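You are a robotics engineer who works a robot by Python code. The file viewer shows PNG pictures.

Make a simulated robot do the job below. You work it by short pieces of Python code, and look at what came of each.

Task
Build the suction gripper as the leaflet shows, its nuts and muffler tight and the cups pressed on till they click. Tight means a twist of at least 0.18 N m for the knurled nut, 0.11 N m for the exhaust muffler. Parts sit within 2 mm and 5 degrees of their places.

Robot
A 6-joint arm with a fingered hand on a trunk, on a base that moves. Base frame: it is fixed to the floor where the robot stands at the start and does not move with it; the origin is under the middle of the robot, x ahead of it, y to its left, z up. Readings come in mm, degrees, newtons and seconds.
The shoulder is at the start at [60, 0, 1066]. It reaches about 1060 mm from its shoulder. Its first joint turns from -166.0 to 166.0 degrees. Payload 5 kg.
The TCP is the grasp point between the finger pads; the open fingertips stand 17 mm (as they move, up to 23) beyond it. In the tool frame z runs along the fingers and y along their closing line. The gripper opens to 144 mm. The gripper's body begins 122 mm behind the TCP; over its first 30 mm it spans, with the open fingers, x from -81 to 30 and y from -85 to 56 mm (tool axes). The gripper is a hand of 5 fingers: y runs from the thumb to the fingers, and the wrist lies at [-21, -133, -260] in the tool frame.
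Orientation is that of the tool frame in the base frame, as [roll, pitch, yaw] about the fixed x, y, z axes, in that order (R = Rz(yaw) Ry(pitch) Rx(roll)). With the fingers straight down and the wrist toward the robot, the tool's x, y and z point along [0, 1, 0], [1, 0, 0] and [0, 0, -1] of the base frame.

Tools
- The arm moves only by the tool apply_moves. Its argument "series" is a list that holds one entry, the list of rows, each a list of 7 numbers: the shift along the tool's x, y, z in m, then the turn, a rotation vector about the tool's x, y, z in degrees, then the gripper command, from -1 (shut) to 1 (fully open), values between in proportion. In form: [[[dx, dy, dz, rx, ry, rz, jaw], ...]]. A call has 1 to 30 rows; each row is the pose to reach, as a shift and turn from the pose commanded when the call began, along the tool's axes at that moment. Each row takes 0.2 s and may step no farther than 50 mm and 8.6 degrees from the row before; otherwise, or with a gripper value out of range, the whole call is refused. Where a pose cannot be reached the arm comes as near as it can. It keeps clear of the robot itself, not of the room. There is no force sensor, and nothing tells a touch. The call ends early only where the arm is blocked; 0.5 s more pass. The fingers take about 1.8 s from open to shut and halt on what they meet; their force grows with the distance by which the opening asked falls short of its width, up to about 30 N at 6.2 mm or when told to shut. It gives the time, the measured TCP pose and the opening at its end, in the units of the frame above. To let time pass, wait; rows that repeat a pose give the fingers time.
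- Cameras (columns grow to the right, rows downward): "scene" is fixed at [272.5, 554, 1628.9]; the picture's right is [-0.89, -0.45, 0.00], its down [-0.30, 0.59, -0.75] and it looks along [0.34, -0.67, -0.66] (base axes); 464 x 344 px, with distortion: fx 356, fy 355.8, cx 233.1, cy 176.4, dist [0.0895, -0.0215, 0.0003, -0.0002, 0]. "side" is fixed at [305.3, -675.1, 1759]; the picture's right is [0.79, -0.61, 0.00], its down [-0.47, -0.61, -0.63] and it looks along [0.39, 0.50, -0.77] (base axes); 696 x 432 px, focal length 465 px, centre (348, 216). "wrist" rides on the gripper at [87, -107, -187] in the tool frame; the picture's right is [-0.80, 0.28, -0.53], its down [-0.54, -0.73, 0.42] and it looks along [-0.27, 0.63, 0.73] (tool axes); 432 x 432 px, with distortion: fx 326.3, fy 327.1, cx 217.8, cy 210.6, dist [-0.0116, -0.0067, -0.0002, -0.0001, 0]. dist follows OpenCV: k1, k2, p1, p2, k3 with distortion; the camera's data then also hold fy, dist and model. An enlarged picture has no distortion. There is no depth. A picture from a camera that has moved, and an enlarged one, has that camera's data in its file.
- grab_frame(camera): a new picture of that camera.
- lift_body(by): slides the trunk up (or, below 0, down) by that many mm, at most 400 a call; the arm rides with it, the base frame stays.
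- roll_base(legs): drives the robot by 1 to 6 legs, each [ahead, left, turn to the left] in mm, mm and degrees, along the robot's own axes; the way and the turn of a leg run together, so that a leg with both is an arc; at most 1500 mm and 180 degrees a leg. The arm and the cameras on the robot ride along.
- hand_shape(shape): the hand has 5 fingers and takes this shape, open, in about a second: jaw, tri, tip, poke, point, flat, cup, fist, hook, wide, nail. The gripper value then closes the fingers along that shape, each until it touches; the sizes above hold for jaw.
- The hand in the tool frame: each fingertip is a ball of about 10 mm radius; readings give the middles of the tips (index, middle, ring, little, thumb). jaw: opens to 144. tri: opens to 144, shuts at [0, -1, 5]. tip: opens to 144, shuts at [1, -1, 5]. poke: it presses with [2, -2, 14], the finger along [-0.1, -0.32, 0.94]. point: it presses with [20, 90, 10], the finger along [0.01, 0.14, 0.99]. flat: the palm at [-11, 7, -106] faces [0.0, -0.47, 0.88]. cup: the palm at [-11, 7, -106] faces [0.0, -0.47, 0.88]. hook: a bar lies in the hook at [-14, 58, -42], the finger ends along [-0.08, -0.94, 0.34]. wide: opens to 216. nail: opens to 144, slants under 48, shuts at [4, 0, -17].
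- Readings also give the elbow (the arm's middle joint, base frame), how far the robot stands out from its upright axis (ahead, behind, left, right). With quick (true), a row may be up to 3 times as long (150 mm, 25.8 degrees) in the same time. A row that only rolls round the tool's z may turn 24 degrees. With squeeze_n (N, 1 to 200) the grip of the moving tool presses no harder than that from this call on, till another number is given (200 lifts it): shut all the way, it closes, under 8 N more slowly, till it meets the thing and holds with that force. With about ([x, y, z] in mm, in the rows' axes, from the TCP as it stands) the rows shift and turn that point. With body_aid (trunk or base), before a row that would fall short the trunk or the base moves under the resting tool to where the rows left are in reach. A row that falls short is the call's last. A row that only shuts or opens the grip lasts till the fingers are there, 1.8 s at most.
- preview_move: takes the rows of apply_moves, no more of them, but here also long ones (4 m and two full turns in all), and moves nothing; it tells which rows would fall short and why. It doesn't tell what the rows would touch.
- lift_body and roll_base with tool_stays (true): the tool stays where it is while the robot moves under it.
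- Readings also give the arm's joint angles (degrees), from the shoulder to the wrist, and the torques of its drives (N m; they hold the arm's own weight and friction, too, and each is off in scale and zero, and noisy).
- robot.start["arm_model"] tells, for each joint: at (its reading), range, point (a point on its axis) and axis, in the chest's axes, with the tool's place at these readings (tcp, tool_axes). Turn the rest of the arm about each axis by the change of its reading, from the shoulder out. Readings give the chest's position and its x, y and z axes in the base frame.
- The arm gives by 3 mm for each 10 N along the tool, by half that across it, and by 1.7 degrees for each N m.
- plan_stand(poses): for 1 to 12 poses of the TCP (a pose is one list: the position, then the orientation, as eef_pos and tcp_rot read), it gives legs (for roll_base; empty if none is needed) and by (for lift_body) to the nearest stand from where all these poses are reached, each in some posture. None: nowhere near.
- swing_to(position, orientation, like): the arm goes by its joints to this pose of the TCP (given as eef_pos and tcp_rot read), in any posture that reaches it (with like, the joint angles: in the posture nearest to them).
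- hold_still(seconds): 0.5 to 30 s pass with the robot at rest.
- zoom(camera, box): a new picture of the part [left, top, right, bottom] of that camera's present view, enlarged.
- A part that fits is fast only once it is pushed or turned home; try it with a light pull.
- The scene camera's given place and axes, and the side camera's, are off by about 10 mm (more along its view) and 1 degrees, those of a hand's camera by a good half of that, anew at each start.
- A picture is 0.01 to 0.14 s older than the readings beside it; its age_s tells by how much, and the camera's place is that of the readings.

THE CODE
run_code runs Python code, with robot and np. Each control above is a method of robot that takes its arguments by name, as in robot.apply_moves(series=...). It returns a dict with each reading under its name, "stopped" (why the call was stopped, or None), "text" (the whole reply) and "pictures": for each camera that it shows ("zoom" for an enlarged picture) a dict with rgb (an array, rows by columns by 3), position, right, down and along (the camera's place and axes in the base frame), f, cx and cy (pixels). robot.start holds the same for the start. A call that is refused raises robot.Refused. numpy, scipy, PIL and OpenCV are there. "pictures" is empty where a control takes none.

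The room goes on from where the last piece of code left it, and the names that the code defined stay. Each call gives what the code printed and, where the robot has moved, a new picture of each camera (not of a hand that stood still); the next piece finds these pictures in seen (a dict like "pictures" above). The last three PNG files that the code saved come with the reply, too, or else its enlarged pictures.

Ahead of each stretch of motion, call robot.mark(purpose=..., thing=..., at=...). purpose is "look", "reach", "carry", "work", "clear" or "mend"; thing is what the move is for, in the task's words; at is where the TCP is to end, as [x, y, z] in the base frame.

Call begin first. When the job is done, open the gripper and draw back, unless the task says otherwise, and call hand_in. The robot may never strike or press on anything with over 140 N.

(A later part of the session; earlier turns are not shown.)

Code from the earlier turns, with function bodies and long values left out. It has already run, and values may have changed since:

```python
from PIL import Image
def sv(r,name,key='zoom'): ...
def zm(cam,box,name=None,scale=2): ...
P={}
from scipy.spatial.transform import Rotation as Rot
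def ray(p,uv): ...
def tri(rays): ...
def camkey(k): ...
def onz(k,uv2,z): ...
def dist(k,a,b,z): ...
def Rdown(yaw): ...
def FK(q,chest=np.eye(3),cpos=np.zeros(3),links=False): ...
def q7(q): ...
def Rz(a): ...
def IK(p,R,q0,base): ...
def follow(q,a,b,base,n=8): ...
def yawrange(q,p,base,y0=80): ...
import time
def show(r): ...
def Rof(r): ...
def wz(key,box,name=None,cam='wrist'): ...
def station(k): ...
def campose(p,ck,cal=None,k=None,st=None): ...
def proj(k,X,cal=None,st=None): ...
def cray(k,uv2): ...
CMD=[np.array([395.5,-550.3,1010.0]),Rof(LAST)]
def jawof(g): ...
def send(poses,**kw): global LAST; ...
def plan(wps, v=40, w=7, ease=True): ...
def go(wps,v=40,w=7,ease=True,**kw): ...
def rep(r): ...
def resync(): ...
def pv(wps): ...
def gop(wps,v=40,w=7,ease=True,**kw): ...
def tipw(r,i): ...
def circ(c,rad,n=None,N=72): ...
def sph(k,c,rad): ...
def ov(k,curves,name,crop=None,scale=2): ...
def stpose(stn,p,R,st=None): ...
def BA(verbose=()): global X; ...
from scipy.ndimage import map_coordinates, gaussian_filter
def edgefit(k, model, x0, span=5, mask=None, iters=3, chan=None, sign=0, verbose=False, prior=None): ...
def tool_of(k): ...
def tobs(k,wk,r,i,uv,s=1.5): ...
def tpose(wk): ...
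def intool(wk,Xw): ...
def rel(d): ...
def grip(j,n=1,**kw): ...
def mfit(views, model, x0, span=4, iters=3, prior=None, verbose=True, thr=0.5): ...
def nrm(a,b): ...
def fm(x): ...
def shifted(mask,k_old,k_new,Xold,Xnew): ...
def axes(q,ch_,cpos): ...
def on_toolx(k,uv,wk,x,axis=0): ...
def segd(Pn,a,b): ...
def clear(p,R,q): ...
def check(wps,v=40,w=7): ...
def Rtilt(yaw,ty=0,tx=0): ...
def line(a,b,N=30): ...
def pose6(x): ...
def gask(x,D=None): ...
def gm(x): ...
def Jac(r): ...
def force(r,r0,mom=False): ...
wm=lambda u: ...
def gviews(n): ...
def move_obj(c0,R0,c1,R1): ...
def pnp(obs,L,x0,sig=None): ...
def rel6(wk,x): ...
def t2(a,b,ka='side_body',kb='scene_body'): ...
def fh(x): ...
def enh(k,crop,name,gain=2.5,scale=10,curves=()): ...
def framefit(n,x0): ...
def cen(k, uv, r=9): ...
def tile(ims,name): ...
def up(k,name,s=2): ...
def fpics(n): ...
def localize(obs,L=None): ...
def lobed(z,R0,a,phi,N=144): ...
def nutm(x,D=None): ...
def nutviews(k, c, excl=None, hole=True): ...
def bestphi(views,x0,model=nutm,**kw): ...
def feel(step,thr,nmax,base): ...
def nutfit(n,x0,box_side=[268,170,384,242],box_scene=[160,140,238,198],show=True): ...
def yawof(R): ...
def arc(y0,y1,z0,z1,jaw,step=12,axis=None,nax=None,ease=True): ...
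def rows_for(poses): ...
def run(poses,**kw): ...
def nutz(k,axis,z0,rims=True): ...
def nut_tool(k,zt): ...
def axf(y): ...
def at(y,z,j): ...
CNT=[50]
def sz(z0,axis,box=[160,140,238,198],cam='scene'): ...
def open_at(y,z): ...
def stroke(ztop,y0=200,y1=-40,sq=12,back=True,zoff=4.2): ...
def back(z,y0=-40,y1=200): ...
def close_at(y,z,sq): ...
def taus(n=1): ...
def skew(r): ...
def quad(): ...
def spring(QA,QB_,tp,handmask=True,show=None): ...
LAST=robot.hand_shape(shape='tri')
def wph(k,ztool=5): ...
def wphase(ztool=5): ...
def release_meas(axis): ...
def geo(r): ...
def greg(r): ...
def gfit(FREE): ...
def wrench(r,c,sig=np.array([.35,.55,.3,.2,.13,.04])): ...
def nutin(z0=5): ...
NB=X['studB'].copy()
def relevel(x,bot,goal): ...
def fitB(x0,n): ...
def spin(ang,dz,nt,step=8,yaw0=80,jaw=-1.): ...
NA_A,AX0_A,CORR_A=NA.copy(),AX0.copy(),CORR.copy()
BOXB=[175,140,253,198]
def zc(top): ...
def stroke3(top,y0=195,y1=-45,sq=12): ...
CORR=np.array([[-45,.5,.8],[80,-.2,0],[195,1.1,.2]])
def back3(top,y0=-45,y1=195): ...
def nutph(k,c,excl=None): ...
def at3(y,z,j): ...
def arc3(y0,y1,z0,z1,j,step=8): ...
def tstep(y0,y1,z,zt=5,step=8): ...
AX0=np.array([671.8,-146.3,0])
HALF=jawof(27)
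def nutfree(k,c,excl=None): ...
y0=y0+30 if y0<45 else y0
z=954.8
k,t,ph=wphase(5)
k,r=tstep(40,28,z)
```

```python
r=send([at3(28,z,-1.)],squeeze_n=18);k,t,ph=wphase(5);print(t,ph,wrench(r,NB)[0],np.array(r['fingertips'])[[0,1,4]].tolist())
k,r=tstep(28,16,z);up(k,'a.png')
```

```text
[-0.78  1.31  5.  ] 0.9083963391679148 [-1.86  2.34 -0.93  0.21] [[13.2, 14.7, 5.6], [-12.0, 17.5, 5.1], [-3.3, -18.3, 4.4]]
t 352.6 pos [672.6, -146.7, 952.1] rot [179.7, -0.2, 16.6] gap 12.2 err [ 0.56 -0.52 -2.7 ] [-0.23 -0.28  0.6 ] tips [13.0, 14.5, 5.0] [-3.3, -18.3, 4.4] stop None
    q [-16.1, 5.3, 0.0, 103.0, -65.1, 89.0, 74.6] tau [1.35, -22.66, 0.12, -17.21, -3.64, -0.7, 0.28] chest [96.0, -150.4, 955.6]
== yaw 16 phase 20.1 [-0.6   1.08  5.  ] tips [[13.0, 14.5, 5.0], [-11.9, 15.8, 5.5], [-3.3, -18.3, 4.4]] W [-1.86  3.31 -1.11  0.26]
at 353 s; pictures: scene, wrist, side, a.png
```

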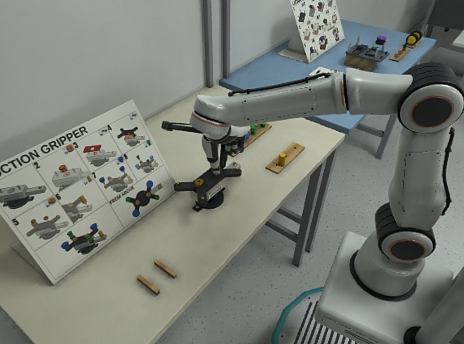

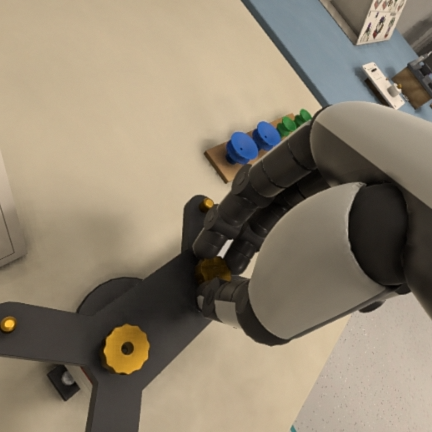

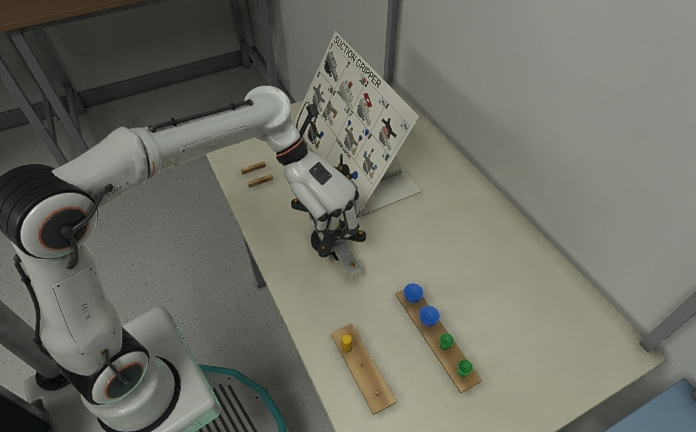

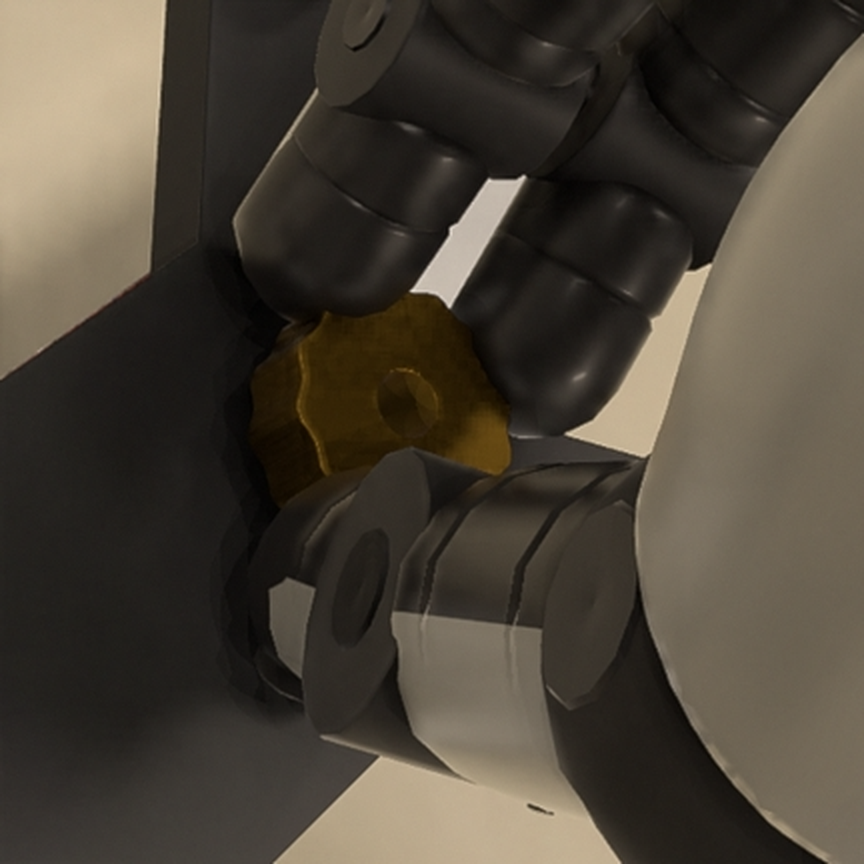

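```python
k,r=tstep(16,4,z);up(k,'a.png')
```

```text
t 353.7 pos [674.8, -145.1, 954.2] rot [179.8, -0.4, 4.4] gap 12.9 err [ 2.75  1.01 -0.6 ] [-0.17 -0.41  0.4 ] tips [12.5, 12.0, 4.8] [10.2, -16.6, 4.2] stop None
    q [-16.3, 10.0, 0.0, 97.1, -67.3, 99.6, 79.1] tau [0.84, -24.71, 0.68, -14.28, -2.26, 1.57, -0.43] chest [96.4, -150.2, 956.4]
== yaw 4 phase 24.8 [-3.57  1.97  5.  ] tips [[12.5, 12.0, 4.8], [-13.4, 18.1, 5.7], [10.2, -16.6, 4.2]] W [ 8.9   1.96 -3.03  0.06]
at 354 s; pictures: scene, wrist, side, a.png
```

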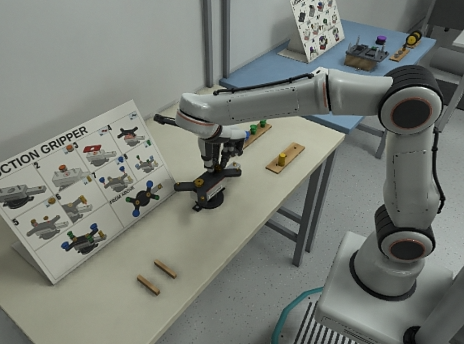

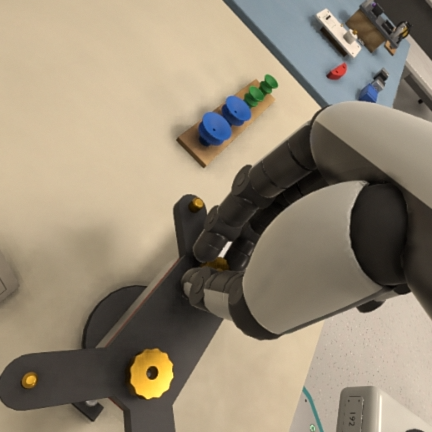

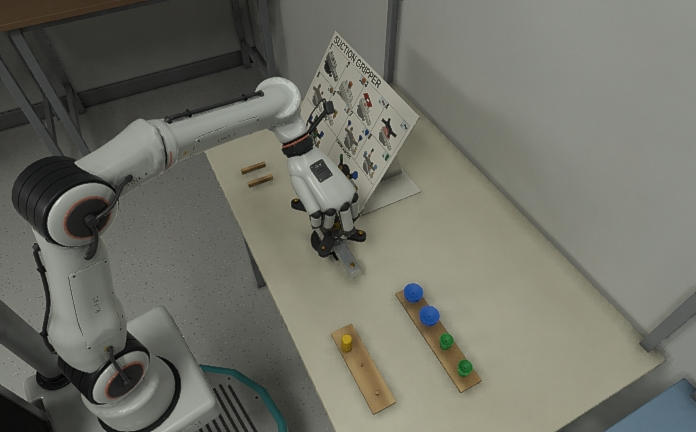

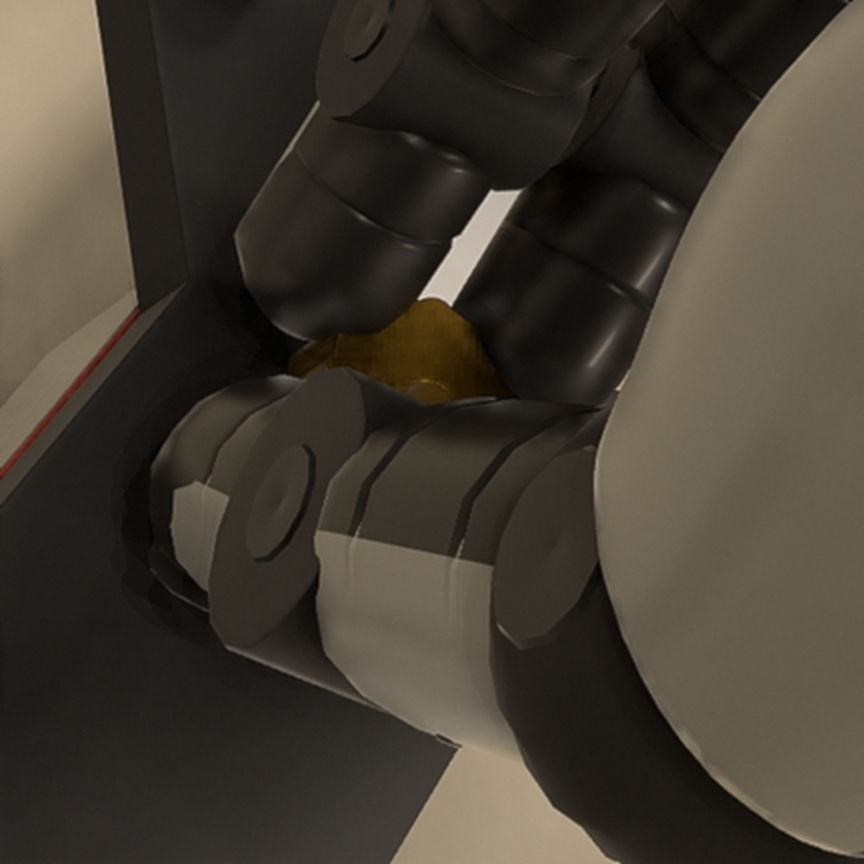

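```python
r=send([at3(4,z+.5,jawof(36))]);time.sleep(.8);k,t,ph=wphase(5);print(t,ph);up(k,'a.png')
zt,ks=sz(947.6,NB,BOXB);up(ks,'b.png');print(zt,nutph(ks,np.r_[NB[:2],947.6]),nutph(ks,np.r_[NA_A[:2],947.9]))
```

```text
[0.26 0.75 5.  ] 19.50517629129673
947.7907362259893 [ 671.98 -147.15  947.85   19.6 ] [685.62 -68.21 948.02  17.45]
at 356 s; pictures: scene, wrist, side, a.png, b.png
```

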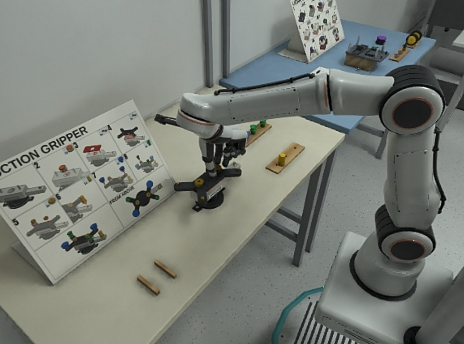

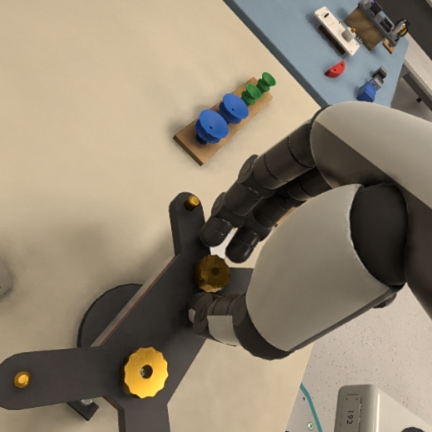

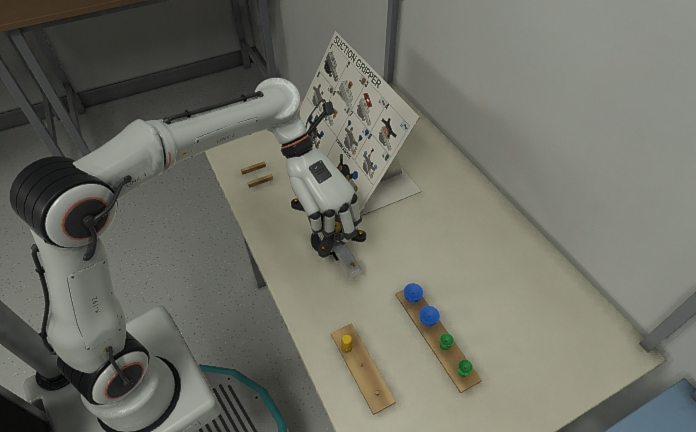

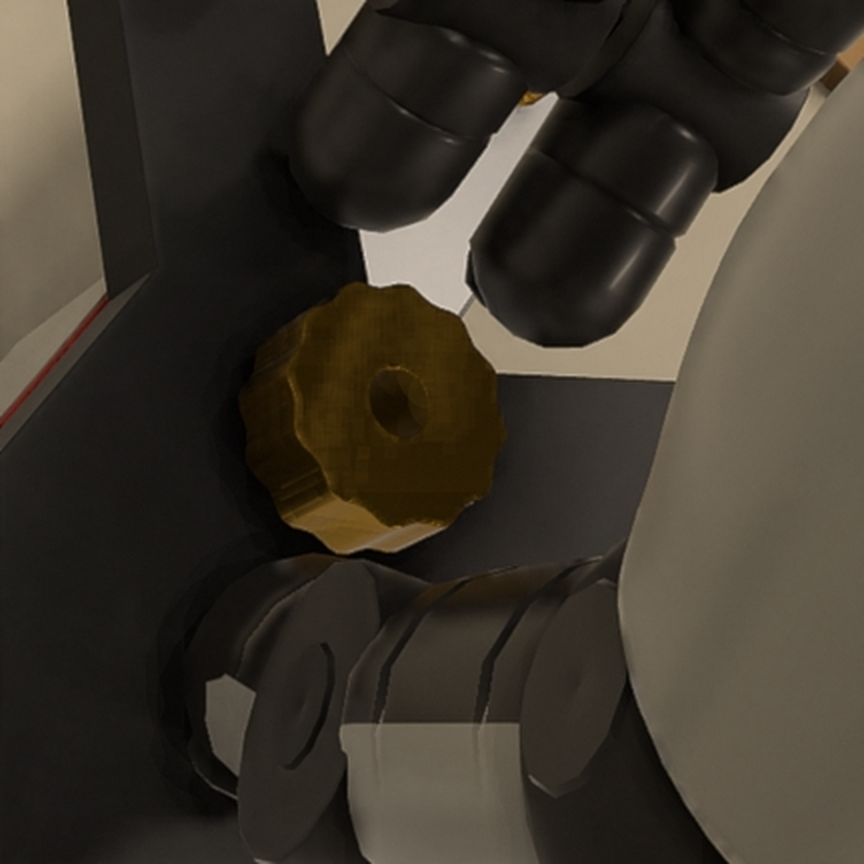

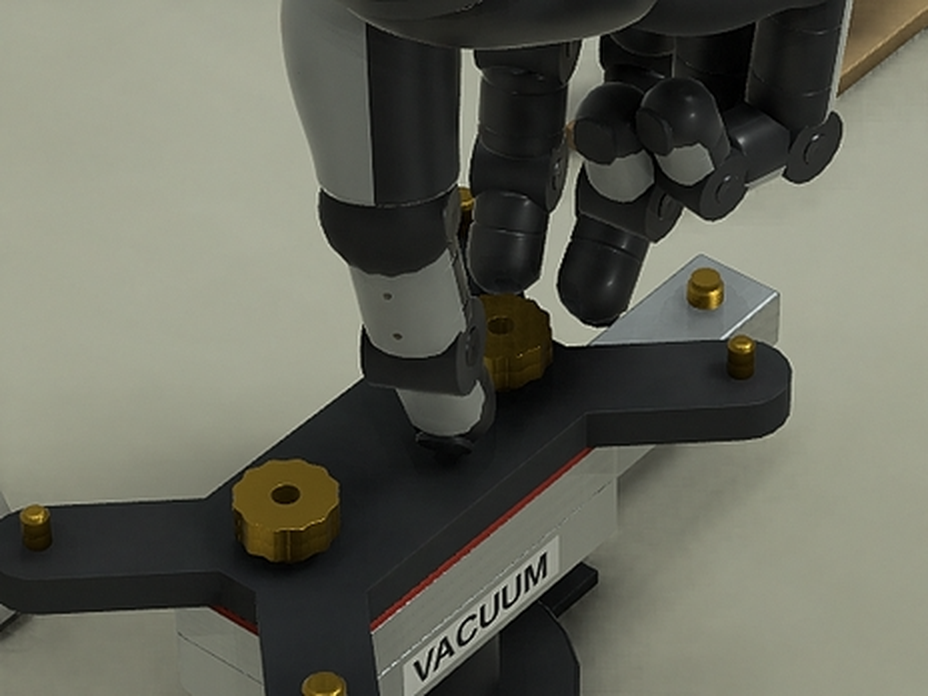

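```python
AX0_B,CORR_B=AX0.copy(),CORR.copy()
NA=NA_A.copy();AX0=AX0_A+[0,.5,0];CORR=np.array([[-40,-1.2,.3],[80,0,0],[200,-.4,2.2]]);y0=62.5;z=954.8
robot.mark(purpose="reach",thing="first knurled nut",at=[686,-68,955])
pA,RA,_=at3(y0,z,0)
r=gop([(CMD[0]+[0,0,21],10,None),((CMD[0]+pA)/2+[0,0,26],35,None),(pA+[0,0,20],58,jawof(32)),(pA,y0,jawof(32))],v=20);time.sleep(.8)
k,t,ph=wphase(5);print(t,ph,wrench(r,NA)[0]);up(k,'a.png')
```

```text
t 358.9 pos [684.5, -67.2, 952.9] rot [179.9, 0.4, 62.4] gap 32.6 err [-2.2   1.38 -1.9 ] [-0.4  0.1 -0.1] tips [12.2, 26.1, 6.6] [0.0, -26.6, 4.1] stop None
    q [-18.2, -2.9, 0.0, 112.0, -50.3, 57.0, 48.4] tau [-0.07, -20.46, 0.39, -18.41, -1.8, -1.5, 0.05] chest [96.3, -151.4, 956.0]
Traceback (most recent call last):
  File "code148", line 6, in <module>
    k,t,ph=wphase(5);print(t,ph,wrench(r,NA)[0]);up(k,'a.png')
                                ~~~~~~^^^^^^
  File "code117", line 21, in wrench
    A=geo(r);c=np.array(c,float);J=np.array([np.r_[np.cross(a,(c-p)/1000),a] for p,a in [(x[0],x[1]) for x in A]])
                                                               ~^~
ValueError: operands could not be broadcast together with shapes (2,) (3,)
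at 359 s; pictures: scene, wrist, side, 703_zoom.png
```

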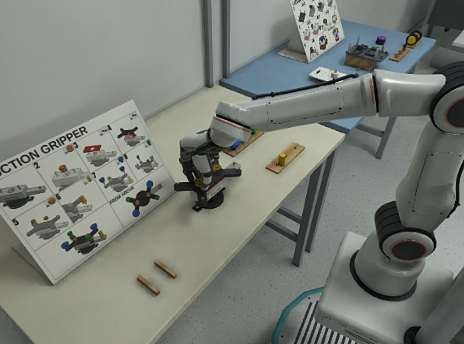

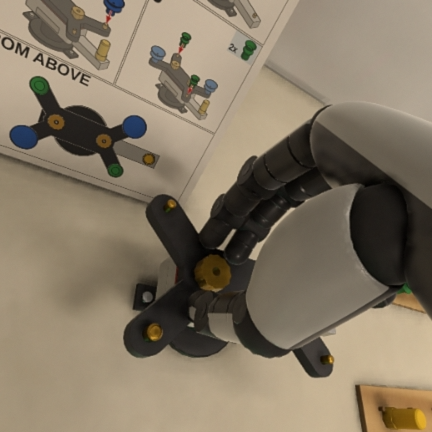

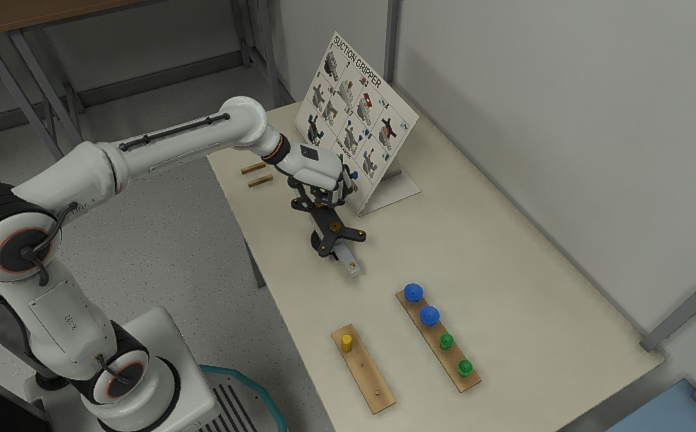

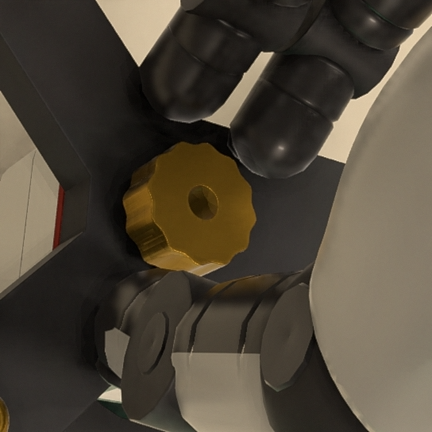

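```python
NA=np.r_[NA_A[:2],946.];print(t,ph,wrench(r,NA)[0])
robot.mark(purpose="work",thing="first knurled nut",at=[686,-68,955])
r=send([at3(y0,z,-1.)],squeeze_n=15);r=send([at3(y0,z,-1.)]);print(wrench(r,NA)[0],np.array(r['fingertips'])[[0,1,4]].tolist())
k,r=tstep(y0,48,z);up(k,'a.png')
r=send([at3(48,z,-1.)],squeeze_n=19)
k,r=tstep(48,38,z);up(k,'b.png')
```

```text
[-0.56  0.94  5.  ] 17.03847909775152 [-0.82  0.15 -0.41  0.07]
[ 0.16 -0.99 -1.09  0.06] [[12.8, 16.3, 4.6], [-12.1, 17.7, 6.4], [0.2, -19.8, 4.5]]
t 361.8 pos [685.5, -68.8, 952.1] rot [179.8, 0.2, 48.2] gap 16.7 err [-1.01 -0.2  -2.7 ] [-0.28 -0.02  0.2 ] tips [13.0, 15.3, 4.2] [-2.6, -19.7, 3.2] stop None
    q [-21.3, 0.8, 0.0, 108.1, -58.1, 69.1, 60.7] tau [0.51, -21.33, 0.56, -19.0, -2.64, -1.28, 0.1] chest [96.3, -151.3, 956.0]
== yaw 48 phase 17.1 [-0.69  1.29  5.  ] tips [[13.0, 15.3, 4.2], [-12.1, 17.7, 6.4], [-2.6, -19.7, 3.2]] W [-2.04  1.01 -1.43  0.09]
t 363.4 pos [684.8, -67.2, 953.3] rot [179.6, -0.2, 38.5] gap 16.5 err [-1.57  1.41 -1.5 ] [-0.19 -0.4   0.5 ] tips [13.0, 16.1, 4.6] [-3.3, -20.1, 4.2] stop None
    q [-22.7, 3.7, 0.0, 104.9, -61.5, 77.3, 67.2] tau [0.7, -22.59, 0.14, -18.31, -3.24, -0.77, 0.23] chest [96.4, -151.1, 956.1]
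== yaw 38 phase 14.5 [-0.94  1.51  5.  ] tips [[13.0, 16.1, 4.6], [-13.3, 15.8, 4.9], [-3.3, -20.1, 4.2]] W [-1.45  1.81 -1.95  0.27]
at 363 s; pictures: scene, wrist, side, a.png, b.png
```

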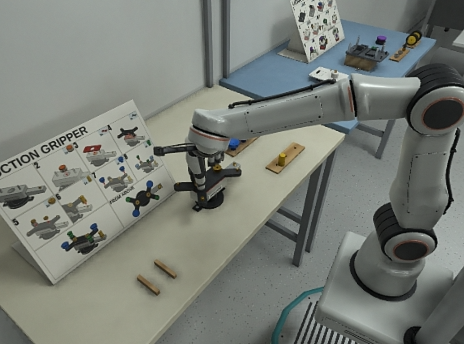

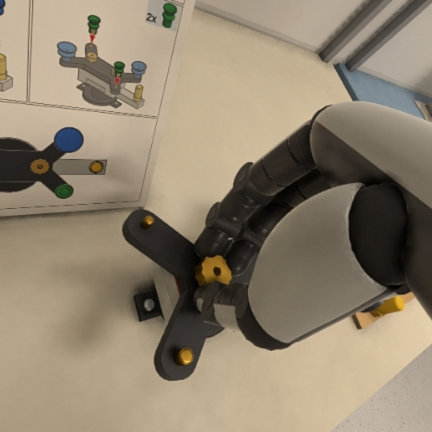

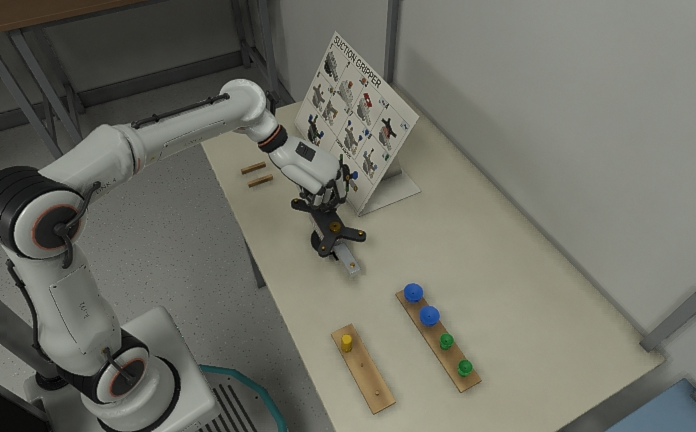

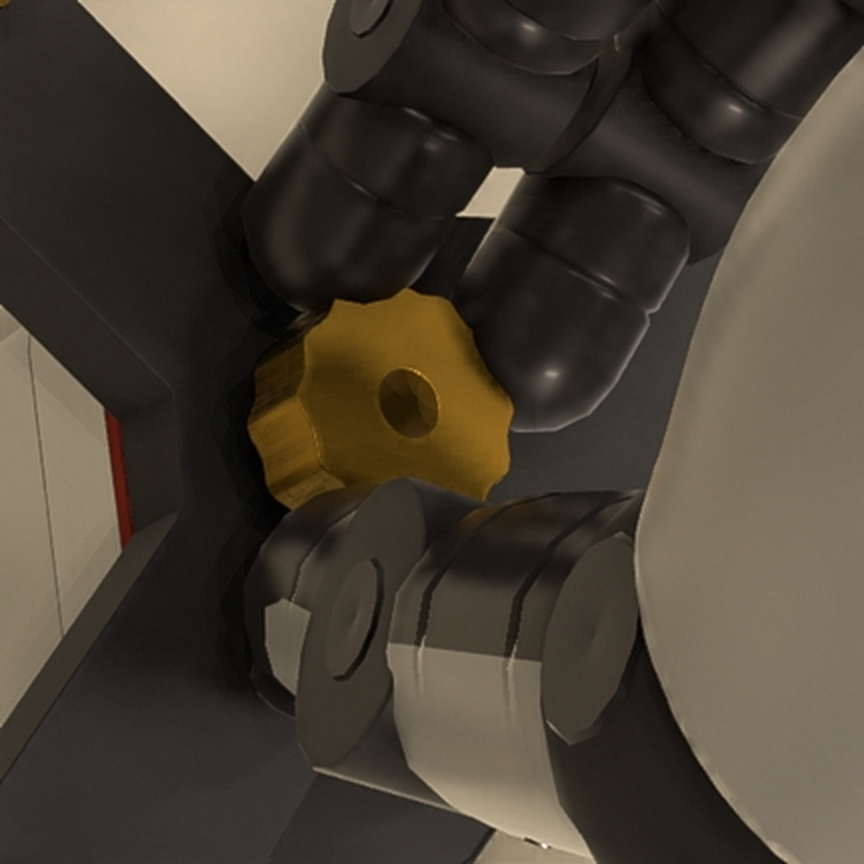

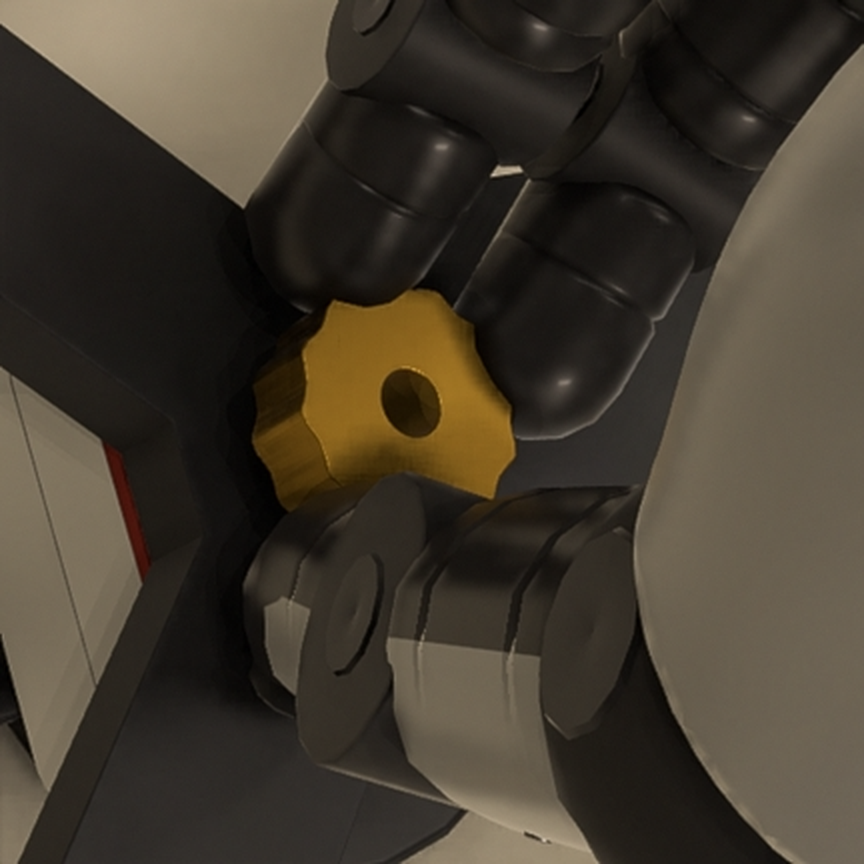

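```python
r=send([at3(38,z,-1.)],squeeze_n=22)
k,r=tstep(38,28,z);up(k,'a.png')
```

```text
t 364.7 pos [686.6, -64.9, 952.9] rot [179.6, 0.1, 28.6] gap 16.3 err [ 0.37  3.72 -1.9 ] [-0.4 -0.1  0.6] tips [12.6, 15.4, 4.9] [1.1, -19.4, 3.9] stop None
    q [-23.8, 7.4, 0.0, 100.5, -64.5, 86.4, 71.9] tau [1.62, -24.55, -0.02, -14.63, -3.04, 0.42, -0.07] chest [95.9, -150.0, 955.8]
== yaw 28 phase 14.4 [-2.18  1.36  5.  ] tips [[12.6, 15.4, 4.9], [-12.1, 18.9, 5.7], [1.1, -19.4, 3.9]] W [ 3.38  4.36 -0.47  0.23]
at 365 s; pictures: scene, wrist, side, a.png
```

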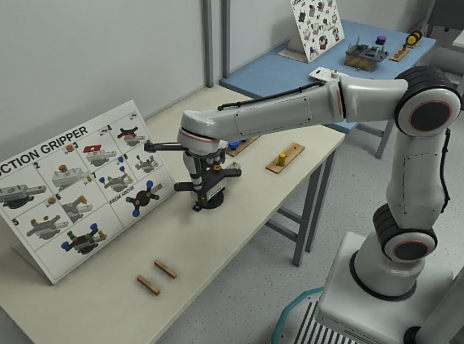

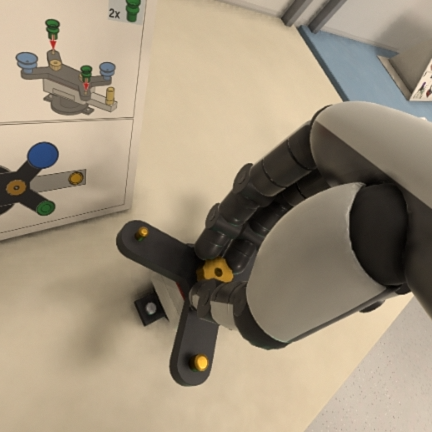

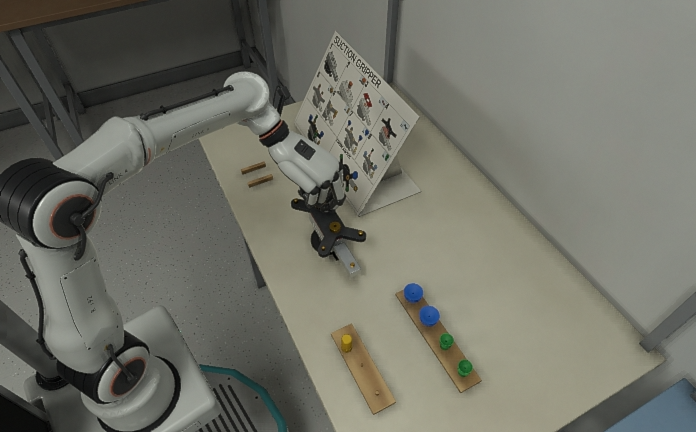

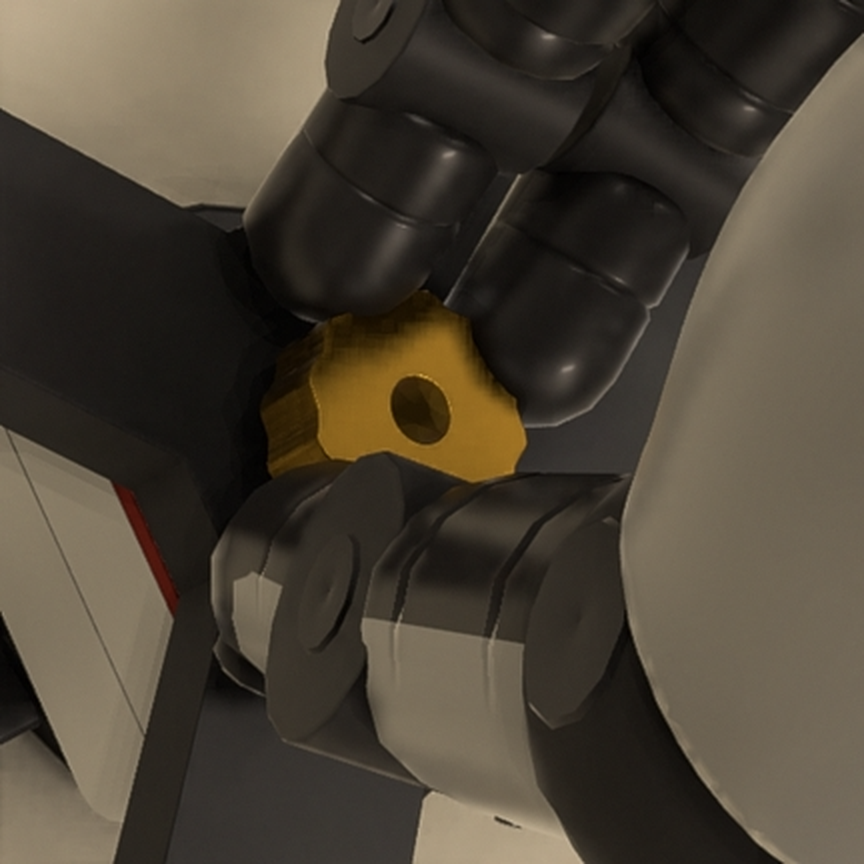

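```python
r=send([at3(28,z+.5,jawof(36))]);time.sleep(.5);k,t,ph=wphase(5);print(t,ph)
robot.mark(purpose="reach",thing="exhaust muffler",at=[542,-359,890])
M=X['muf'].copy();R82=Rdown(82);MAX=np.array([0,2.,0]);tg=np.r_[M[:2],890]-R82@MAX
wps=[(CMD[0]+[0,0,26],32,None),([640,-190,990],55,None),(tg+[8,14,62],80,jawof(44)),(tg+[0,0,30],82,jawof(44)),(tg,82,jawof(44))]
r=gop(wps);time.sleep(1)
wz('w150_a',[150,205,290,345],'a.png');P['scene_150']=zm('scene',[250,118,328,176],'b.png')
P['scene_151']=zm('scene',BOXB);P['side_151']=zm('side',[282,190,398,262],'c.png')
print(nutph('scene_151',np.r_[NB[:2],947.8]),nutph('scene_151',np.r_[NA_A[:2],948]))
```

```text
[0.14 0.42 5.  ] 15.277756432568227
t 369.8 pos [539.2, -360.2, 889.2] rot [-180.0, 0.3, 82.0] gap 44.3 err [-3.11 -0.85 -0.8 ] [-0.3   0.04  0.  ] tips [11.8, 31.6, 4.3] [-0.3, -32.7, 4.0] stop None
    q [39.5, -15.0, 0.0, 133.2, 24.2, 39.6, -66.5] tau [-0.67, -14.0, 0.37, -17.24, 1.16, -0.78, 0.01] chest [94.9, -150.7, 955.8]
[ 671.98 -147.15  947.91   19.89] [685.62 -68.21 948.01  15.15]
at 370 s; pictures: scene, wrist, side, a.png, b.png, c.png
```

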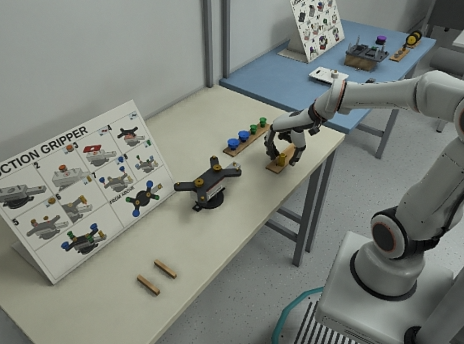

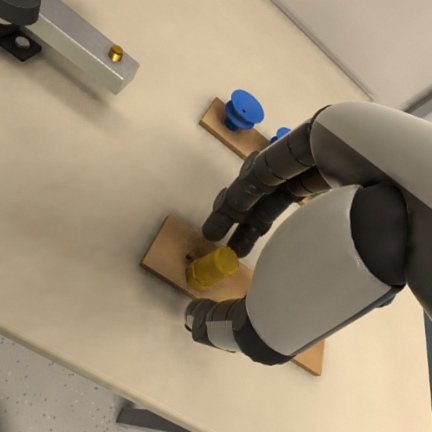

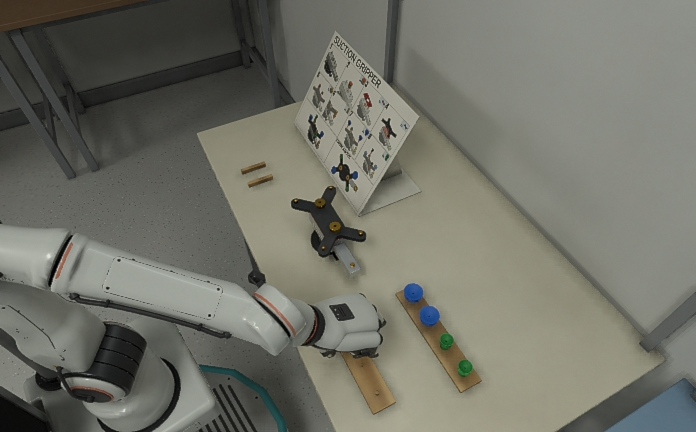

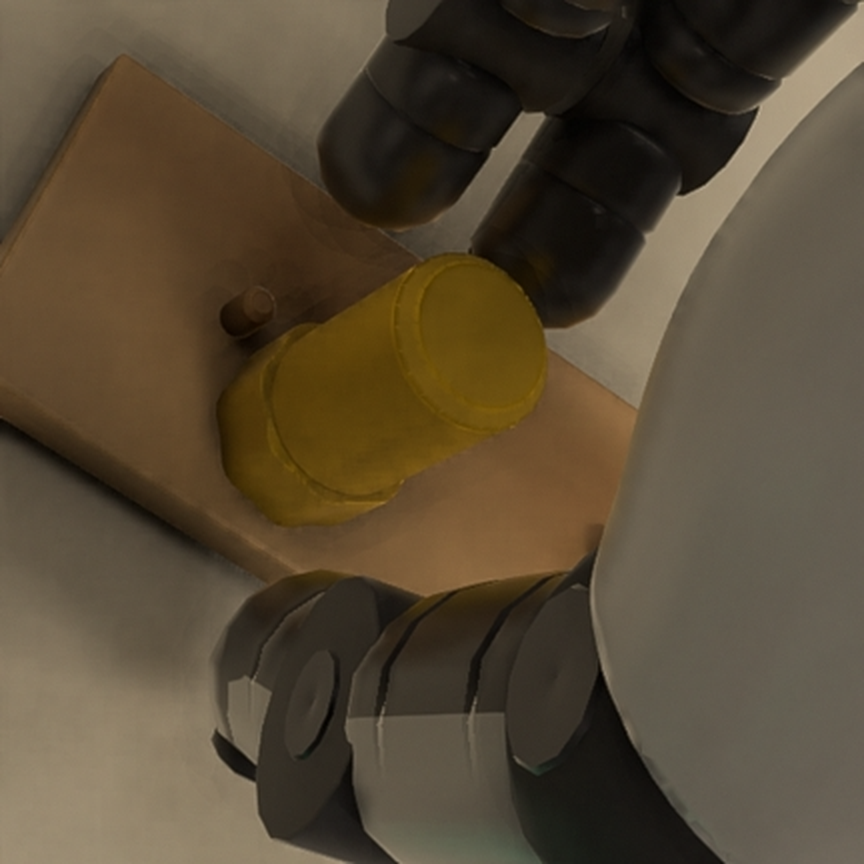

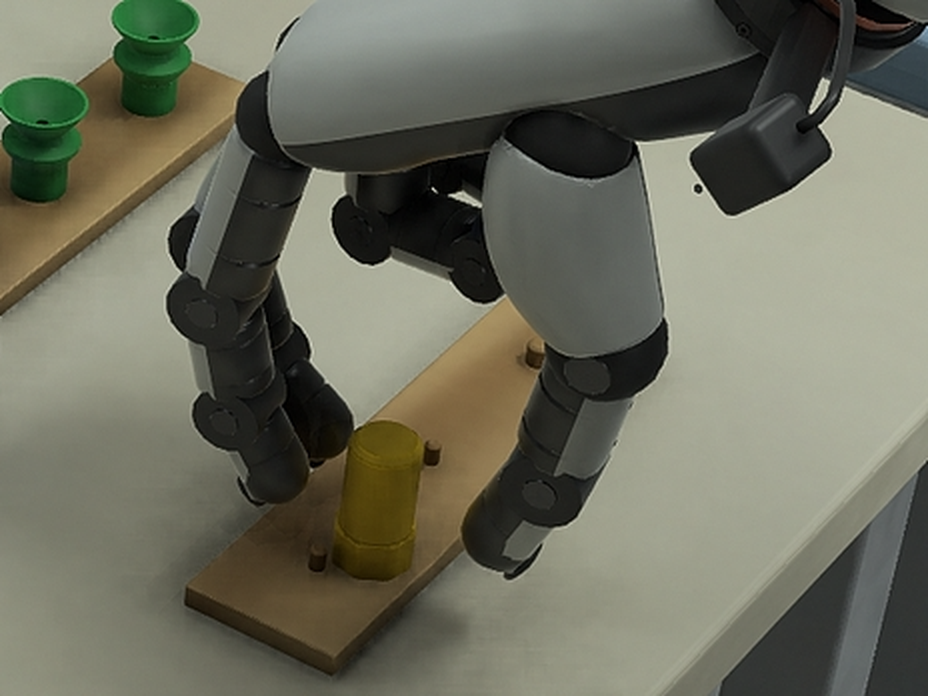

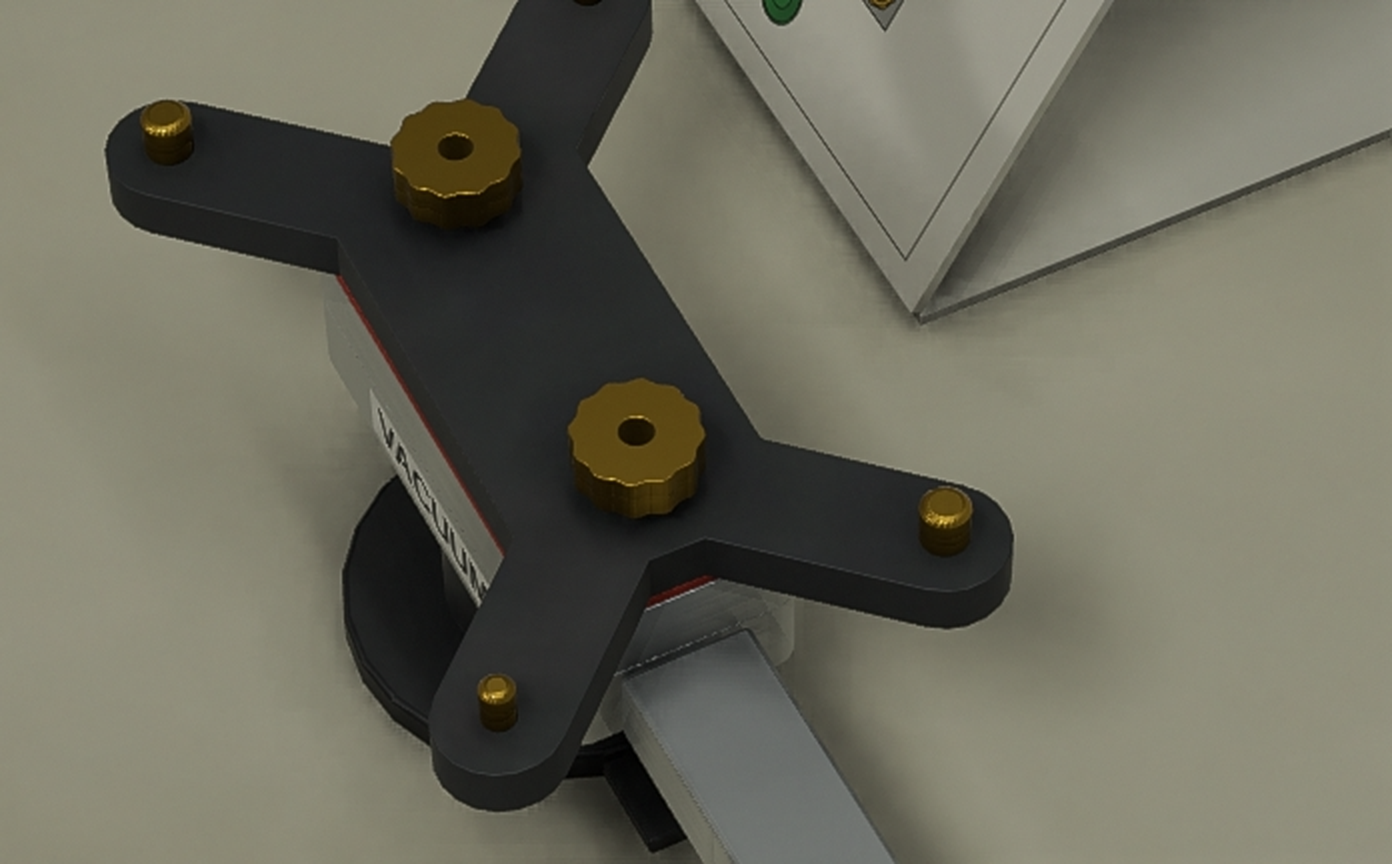

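```python
def mufm(x,D=None):
    D=D or MD;c=np.array(x[:3]);R=Rot.from_rotvec(np.radians([x[3],x[4],0])).as_matrix()
    return [c+l@R.T for l in (circ([0,0,0],D['r0'],N=48),circ([0,0,-D['h1']],D['r1'],N=48),circ([0,0,-D['h2']],D['r1'],N=48))]
MD=dict(r0=8.2,r1=10.3,h1=2.,h2=30.)
k='w150_a';c0=onz(k,(480,332),896.1);print(c0,intool(k,c0))
def mod(x): return mufm([*x[:3],0,0],dict(r0=x[3],r1=10.3,h1=x[4],h2=x[5]))
x=mfit([(k,0,None),(k,1,lambda u:(u[:,0]<470)&(u[:,1]>280)|(u[:,1]>380)),(k,2,lambda u:(u[:,0]<385)&(u[:,1]>360)&(u[:,0]-u[:,1]<-80))],mod,[*c0,8.2,2,30],span=5,thr=.15,iters=5,prior=lambda x:np.array([(x[2]-896.1)*5]))
print(x,intool(k,x[:3]));ov(k,mod(x),'a.png')
xs=mfit([('scene_150',0,None),('scene_150',1,None)],lambda y:mufm([*y[:2],896.1,0,0],dict(r0=x[3],r1=10.3,h1=x[4],h2=x[5])),M[:2],span=3,thr=.15);print(xs)
```

```text
[ 545.56 -360.26  896.1 ] [ 0.06  6.43 -8.02]
[('w150_a', 0, 43, 0.39), ('w150_a', 1, 23, 0.86), ('w150_a', 2, 21, 0.59)]
[ 545.47 -360.75  896.11    8.67    2.96   30.79] [-0.44  6.41 -8.03]
[('scene_150', 0, 44, 0.31), ('scene_150', 1, 30, 1.09)]
[ 545.22 -361.68]
at 370 s; pictures: a.png
```

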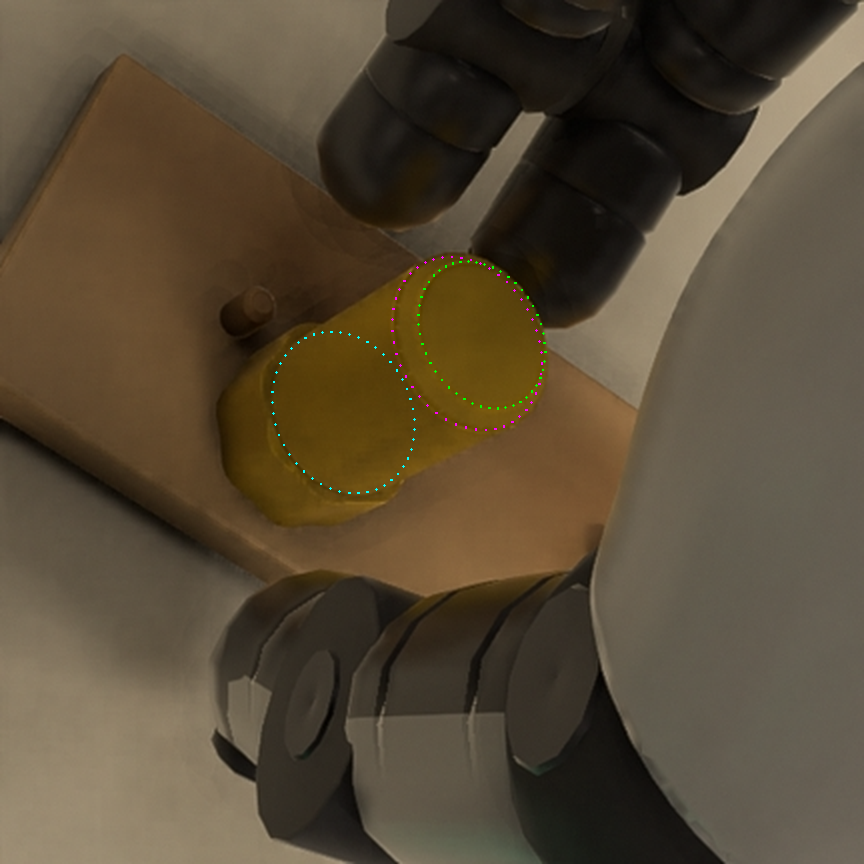

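```python
MD=dict(r0=8.5,r1=10.4,h1=2.6,h2=31.)
r=go([(rel([0,5.0,0]),None,jawof(26))],v=4);time.sleep(1)
def mufw(z0=-8,guess=(0,2)):
    CNT[0]+=1;k='w%d_m'%CNT[0];wz(k,[150,205,290,345]);p,R=tpose(k)
    img=gaussian_filter(P[k]['rgb'].astype(float),(1,1,0));g=np.linalg.norm(np.stack(np.gradient(img,axis=(0,1)),-1).reshape(*img.shape[:2],-1),axis=2);best=None
    yel=gaussian_filter(((img[...,0]-img[...,2])/(img.sum(2)+20)>.33).astype(float),1)
    for dx in np.arange(-5,5.1,.5):
        for dy in np.arange(-5,5.1,.5):
            c=p+R@np.array([guess[0]+dx,guess[1]+dy,z0]);ui=proj(k,circ(c-[0,0,1.3],8.8,N=36));uo=proj(k,circ(c-[0,0,1.3],11,N=36));far=(uo-proj(k,c))@[.87,-.5]>0
            sc=map_coordinates(yel,ui.T[::-1],order=1).sum()-map_coordinates(yel,uo[far].T[::-1],order=1).sum()
            if best is None or sc>best[0]:best=(sc,c)
    c0=best[1];uc=proj(k,c0)*2
    x=mfit([(k,0,None),(k,1,lambda u:(u-uc)@[.87,-.5]<-10)],lambda x:mufm([x[0],x[1],c0[2],0,0]),c0[:2],span=3,thr=.12,iters=4,verbose=False)
    c=np.r_[x,c0[2]];return k,c,intool(k,c)
k,c,t=mufw();print(c,t,r['fingertips']);ov(k,mufm([*c,0,0]),'a.png')
```

```text
t 371.6 pos [545.7, -361.7, 890.1] rot [180.0, 0.2, 82.2] gap 25.1 err [-1.56 -1.66  0.1 ] [-0.2   0.03  0.2 ] tips [12.1, 22.1, 5.9] [1.5, -23.3, 4.2] stop None
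    q [39.0, -14.2, 0.0, 132.3, 23.9, 39.3, -65.6] tau [-0.35, -14.3, 0.26, -17.33, 1.16, -0.78, -0.01] chest [94.9, -150.7, 955.8]
[ 550.02 -361.26  896.12] [-0.18  4.28 -8.  ] [[12.1, 22.1, 5.9], [-11.4, 21.7, 5.3], [-34.7, -10.5, -78.3], [-51.6, -10.1, -88.5], [1.5, -23.3, 4.2]]
at 372 s; pictures: scene, wrist, side, a.png
```

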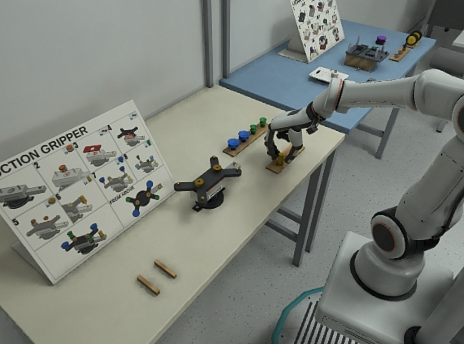

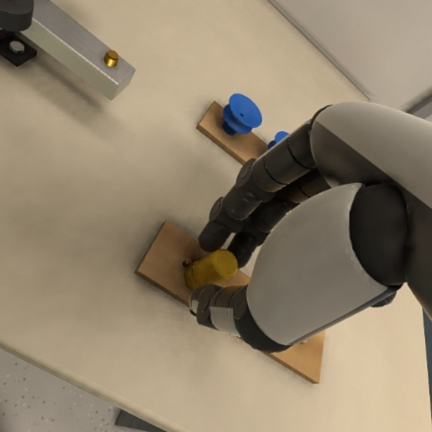

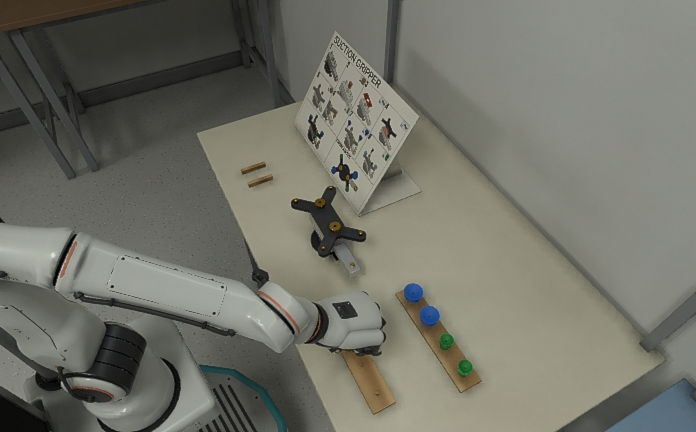

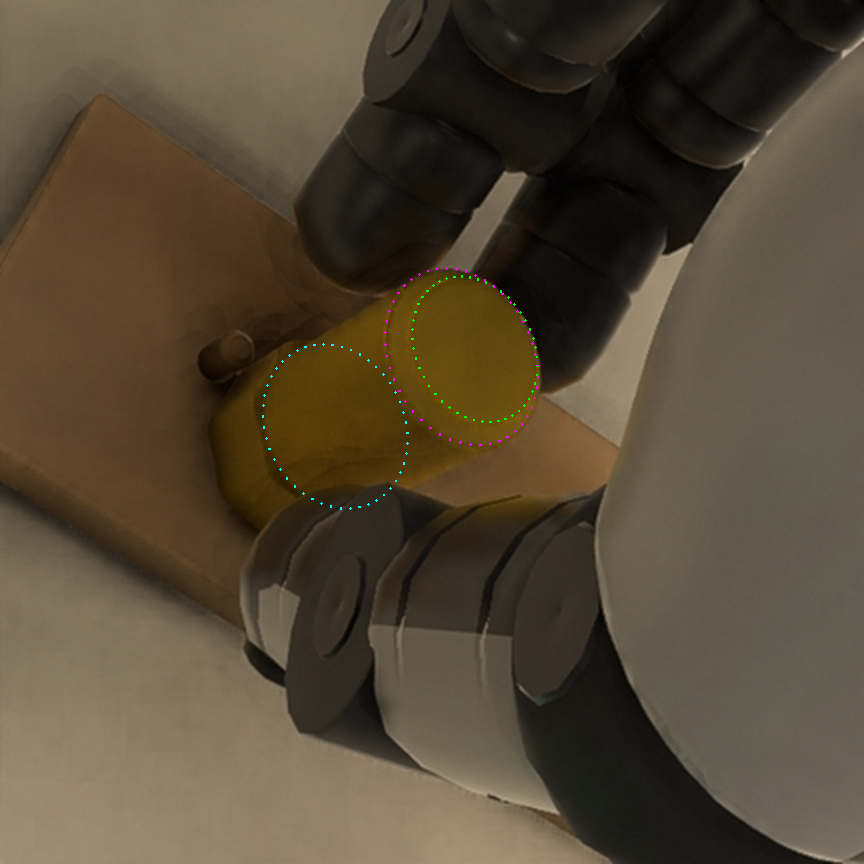

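```python
P['scene_152']=zm('scene',[250,118,328,176]);a=Image.fromarray(P['scene_150']['rgb']).crop((100,150,300,320)).resize((800,680),Image.LANCZOS);b=Image.fromarray(P['scene_152']['rgb']).crop((100,150,300,320)).resize((800,680),Image.LANCZOS)
W=Image.new('RGB',(1600,680));W.paste(a,(0,0));W.paste(b,(800,0));W.save('a.png');print(LAST['text'])
```

```text
time: 371.6
eef_pos: [545.7, -361.7, 890.1]
tcp_rot: [180.0, 0.2, 82.2]
finger_gap: 25.1
shape: tri
fingertips: [[12.1, 22.1, 5.9], [-11.4, 21.7, 5.3], [-34.7, -10.5, -78.3], [-51.6, -10.1, -88.5], [1.5, -23.3, 4.2]]
joint angles: [39.0, -14.2, 0.0, 132.3, 23.9, 39.3, -65.6]
joint torques: [-0.35, -14.3, 0.26, -17.33, 1.16, -0.78, -0.01]
elbow: [120.0, -121.9, 1309.9]
joints allow a turn about the tool's z of: [10.0, -100.0]
trunk travel left (down, up): [-365.0, 225.0]
robot x, y, heading: [95.2, -151.2, -0.4]
stands out: [530.0, 319.0, 319.0, 319.0]
chest position: [94.9, -150.7, 955.8]
chest axes: [[1.0, -0.0071, -0.0002], [0.0071, 1.0, 0.0], [0.0002, 0.0, 1.0]]
at 372 s; pictures: a.png
```

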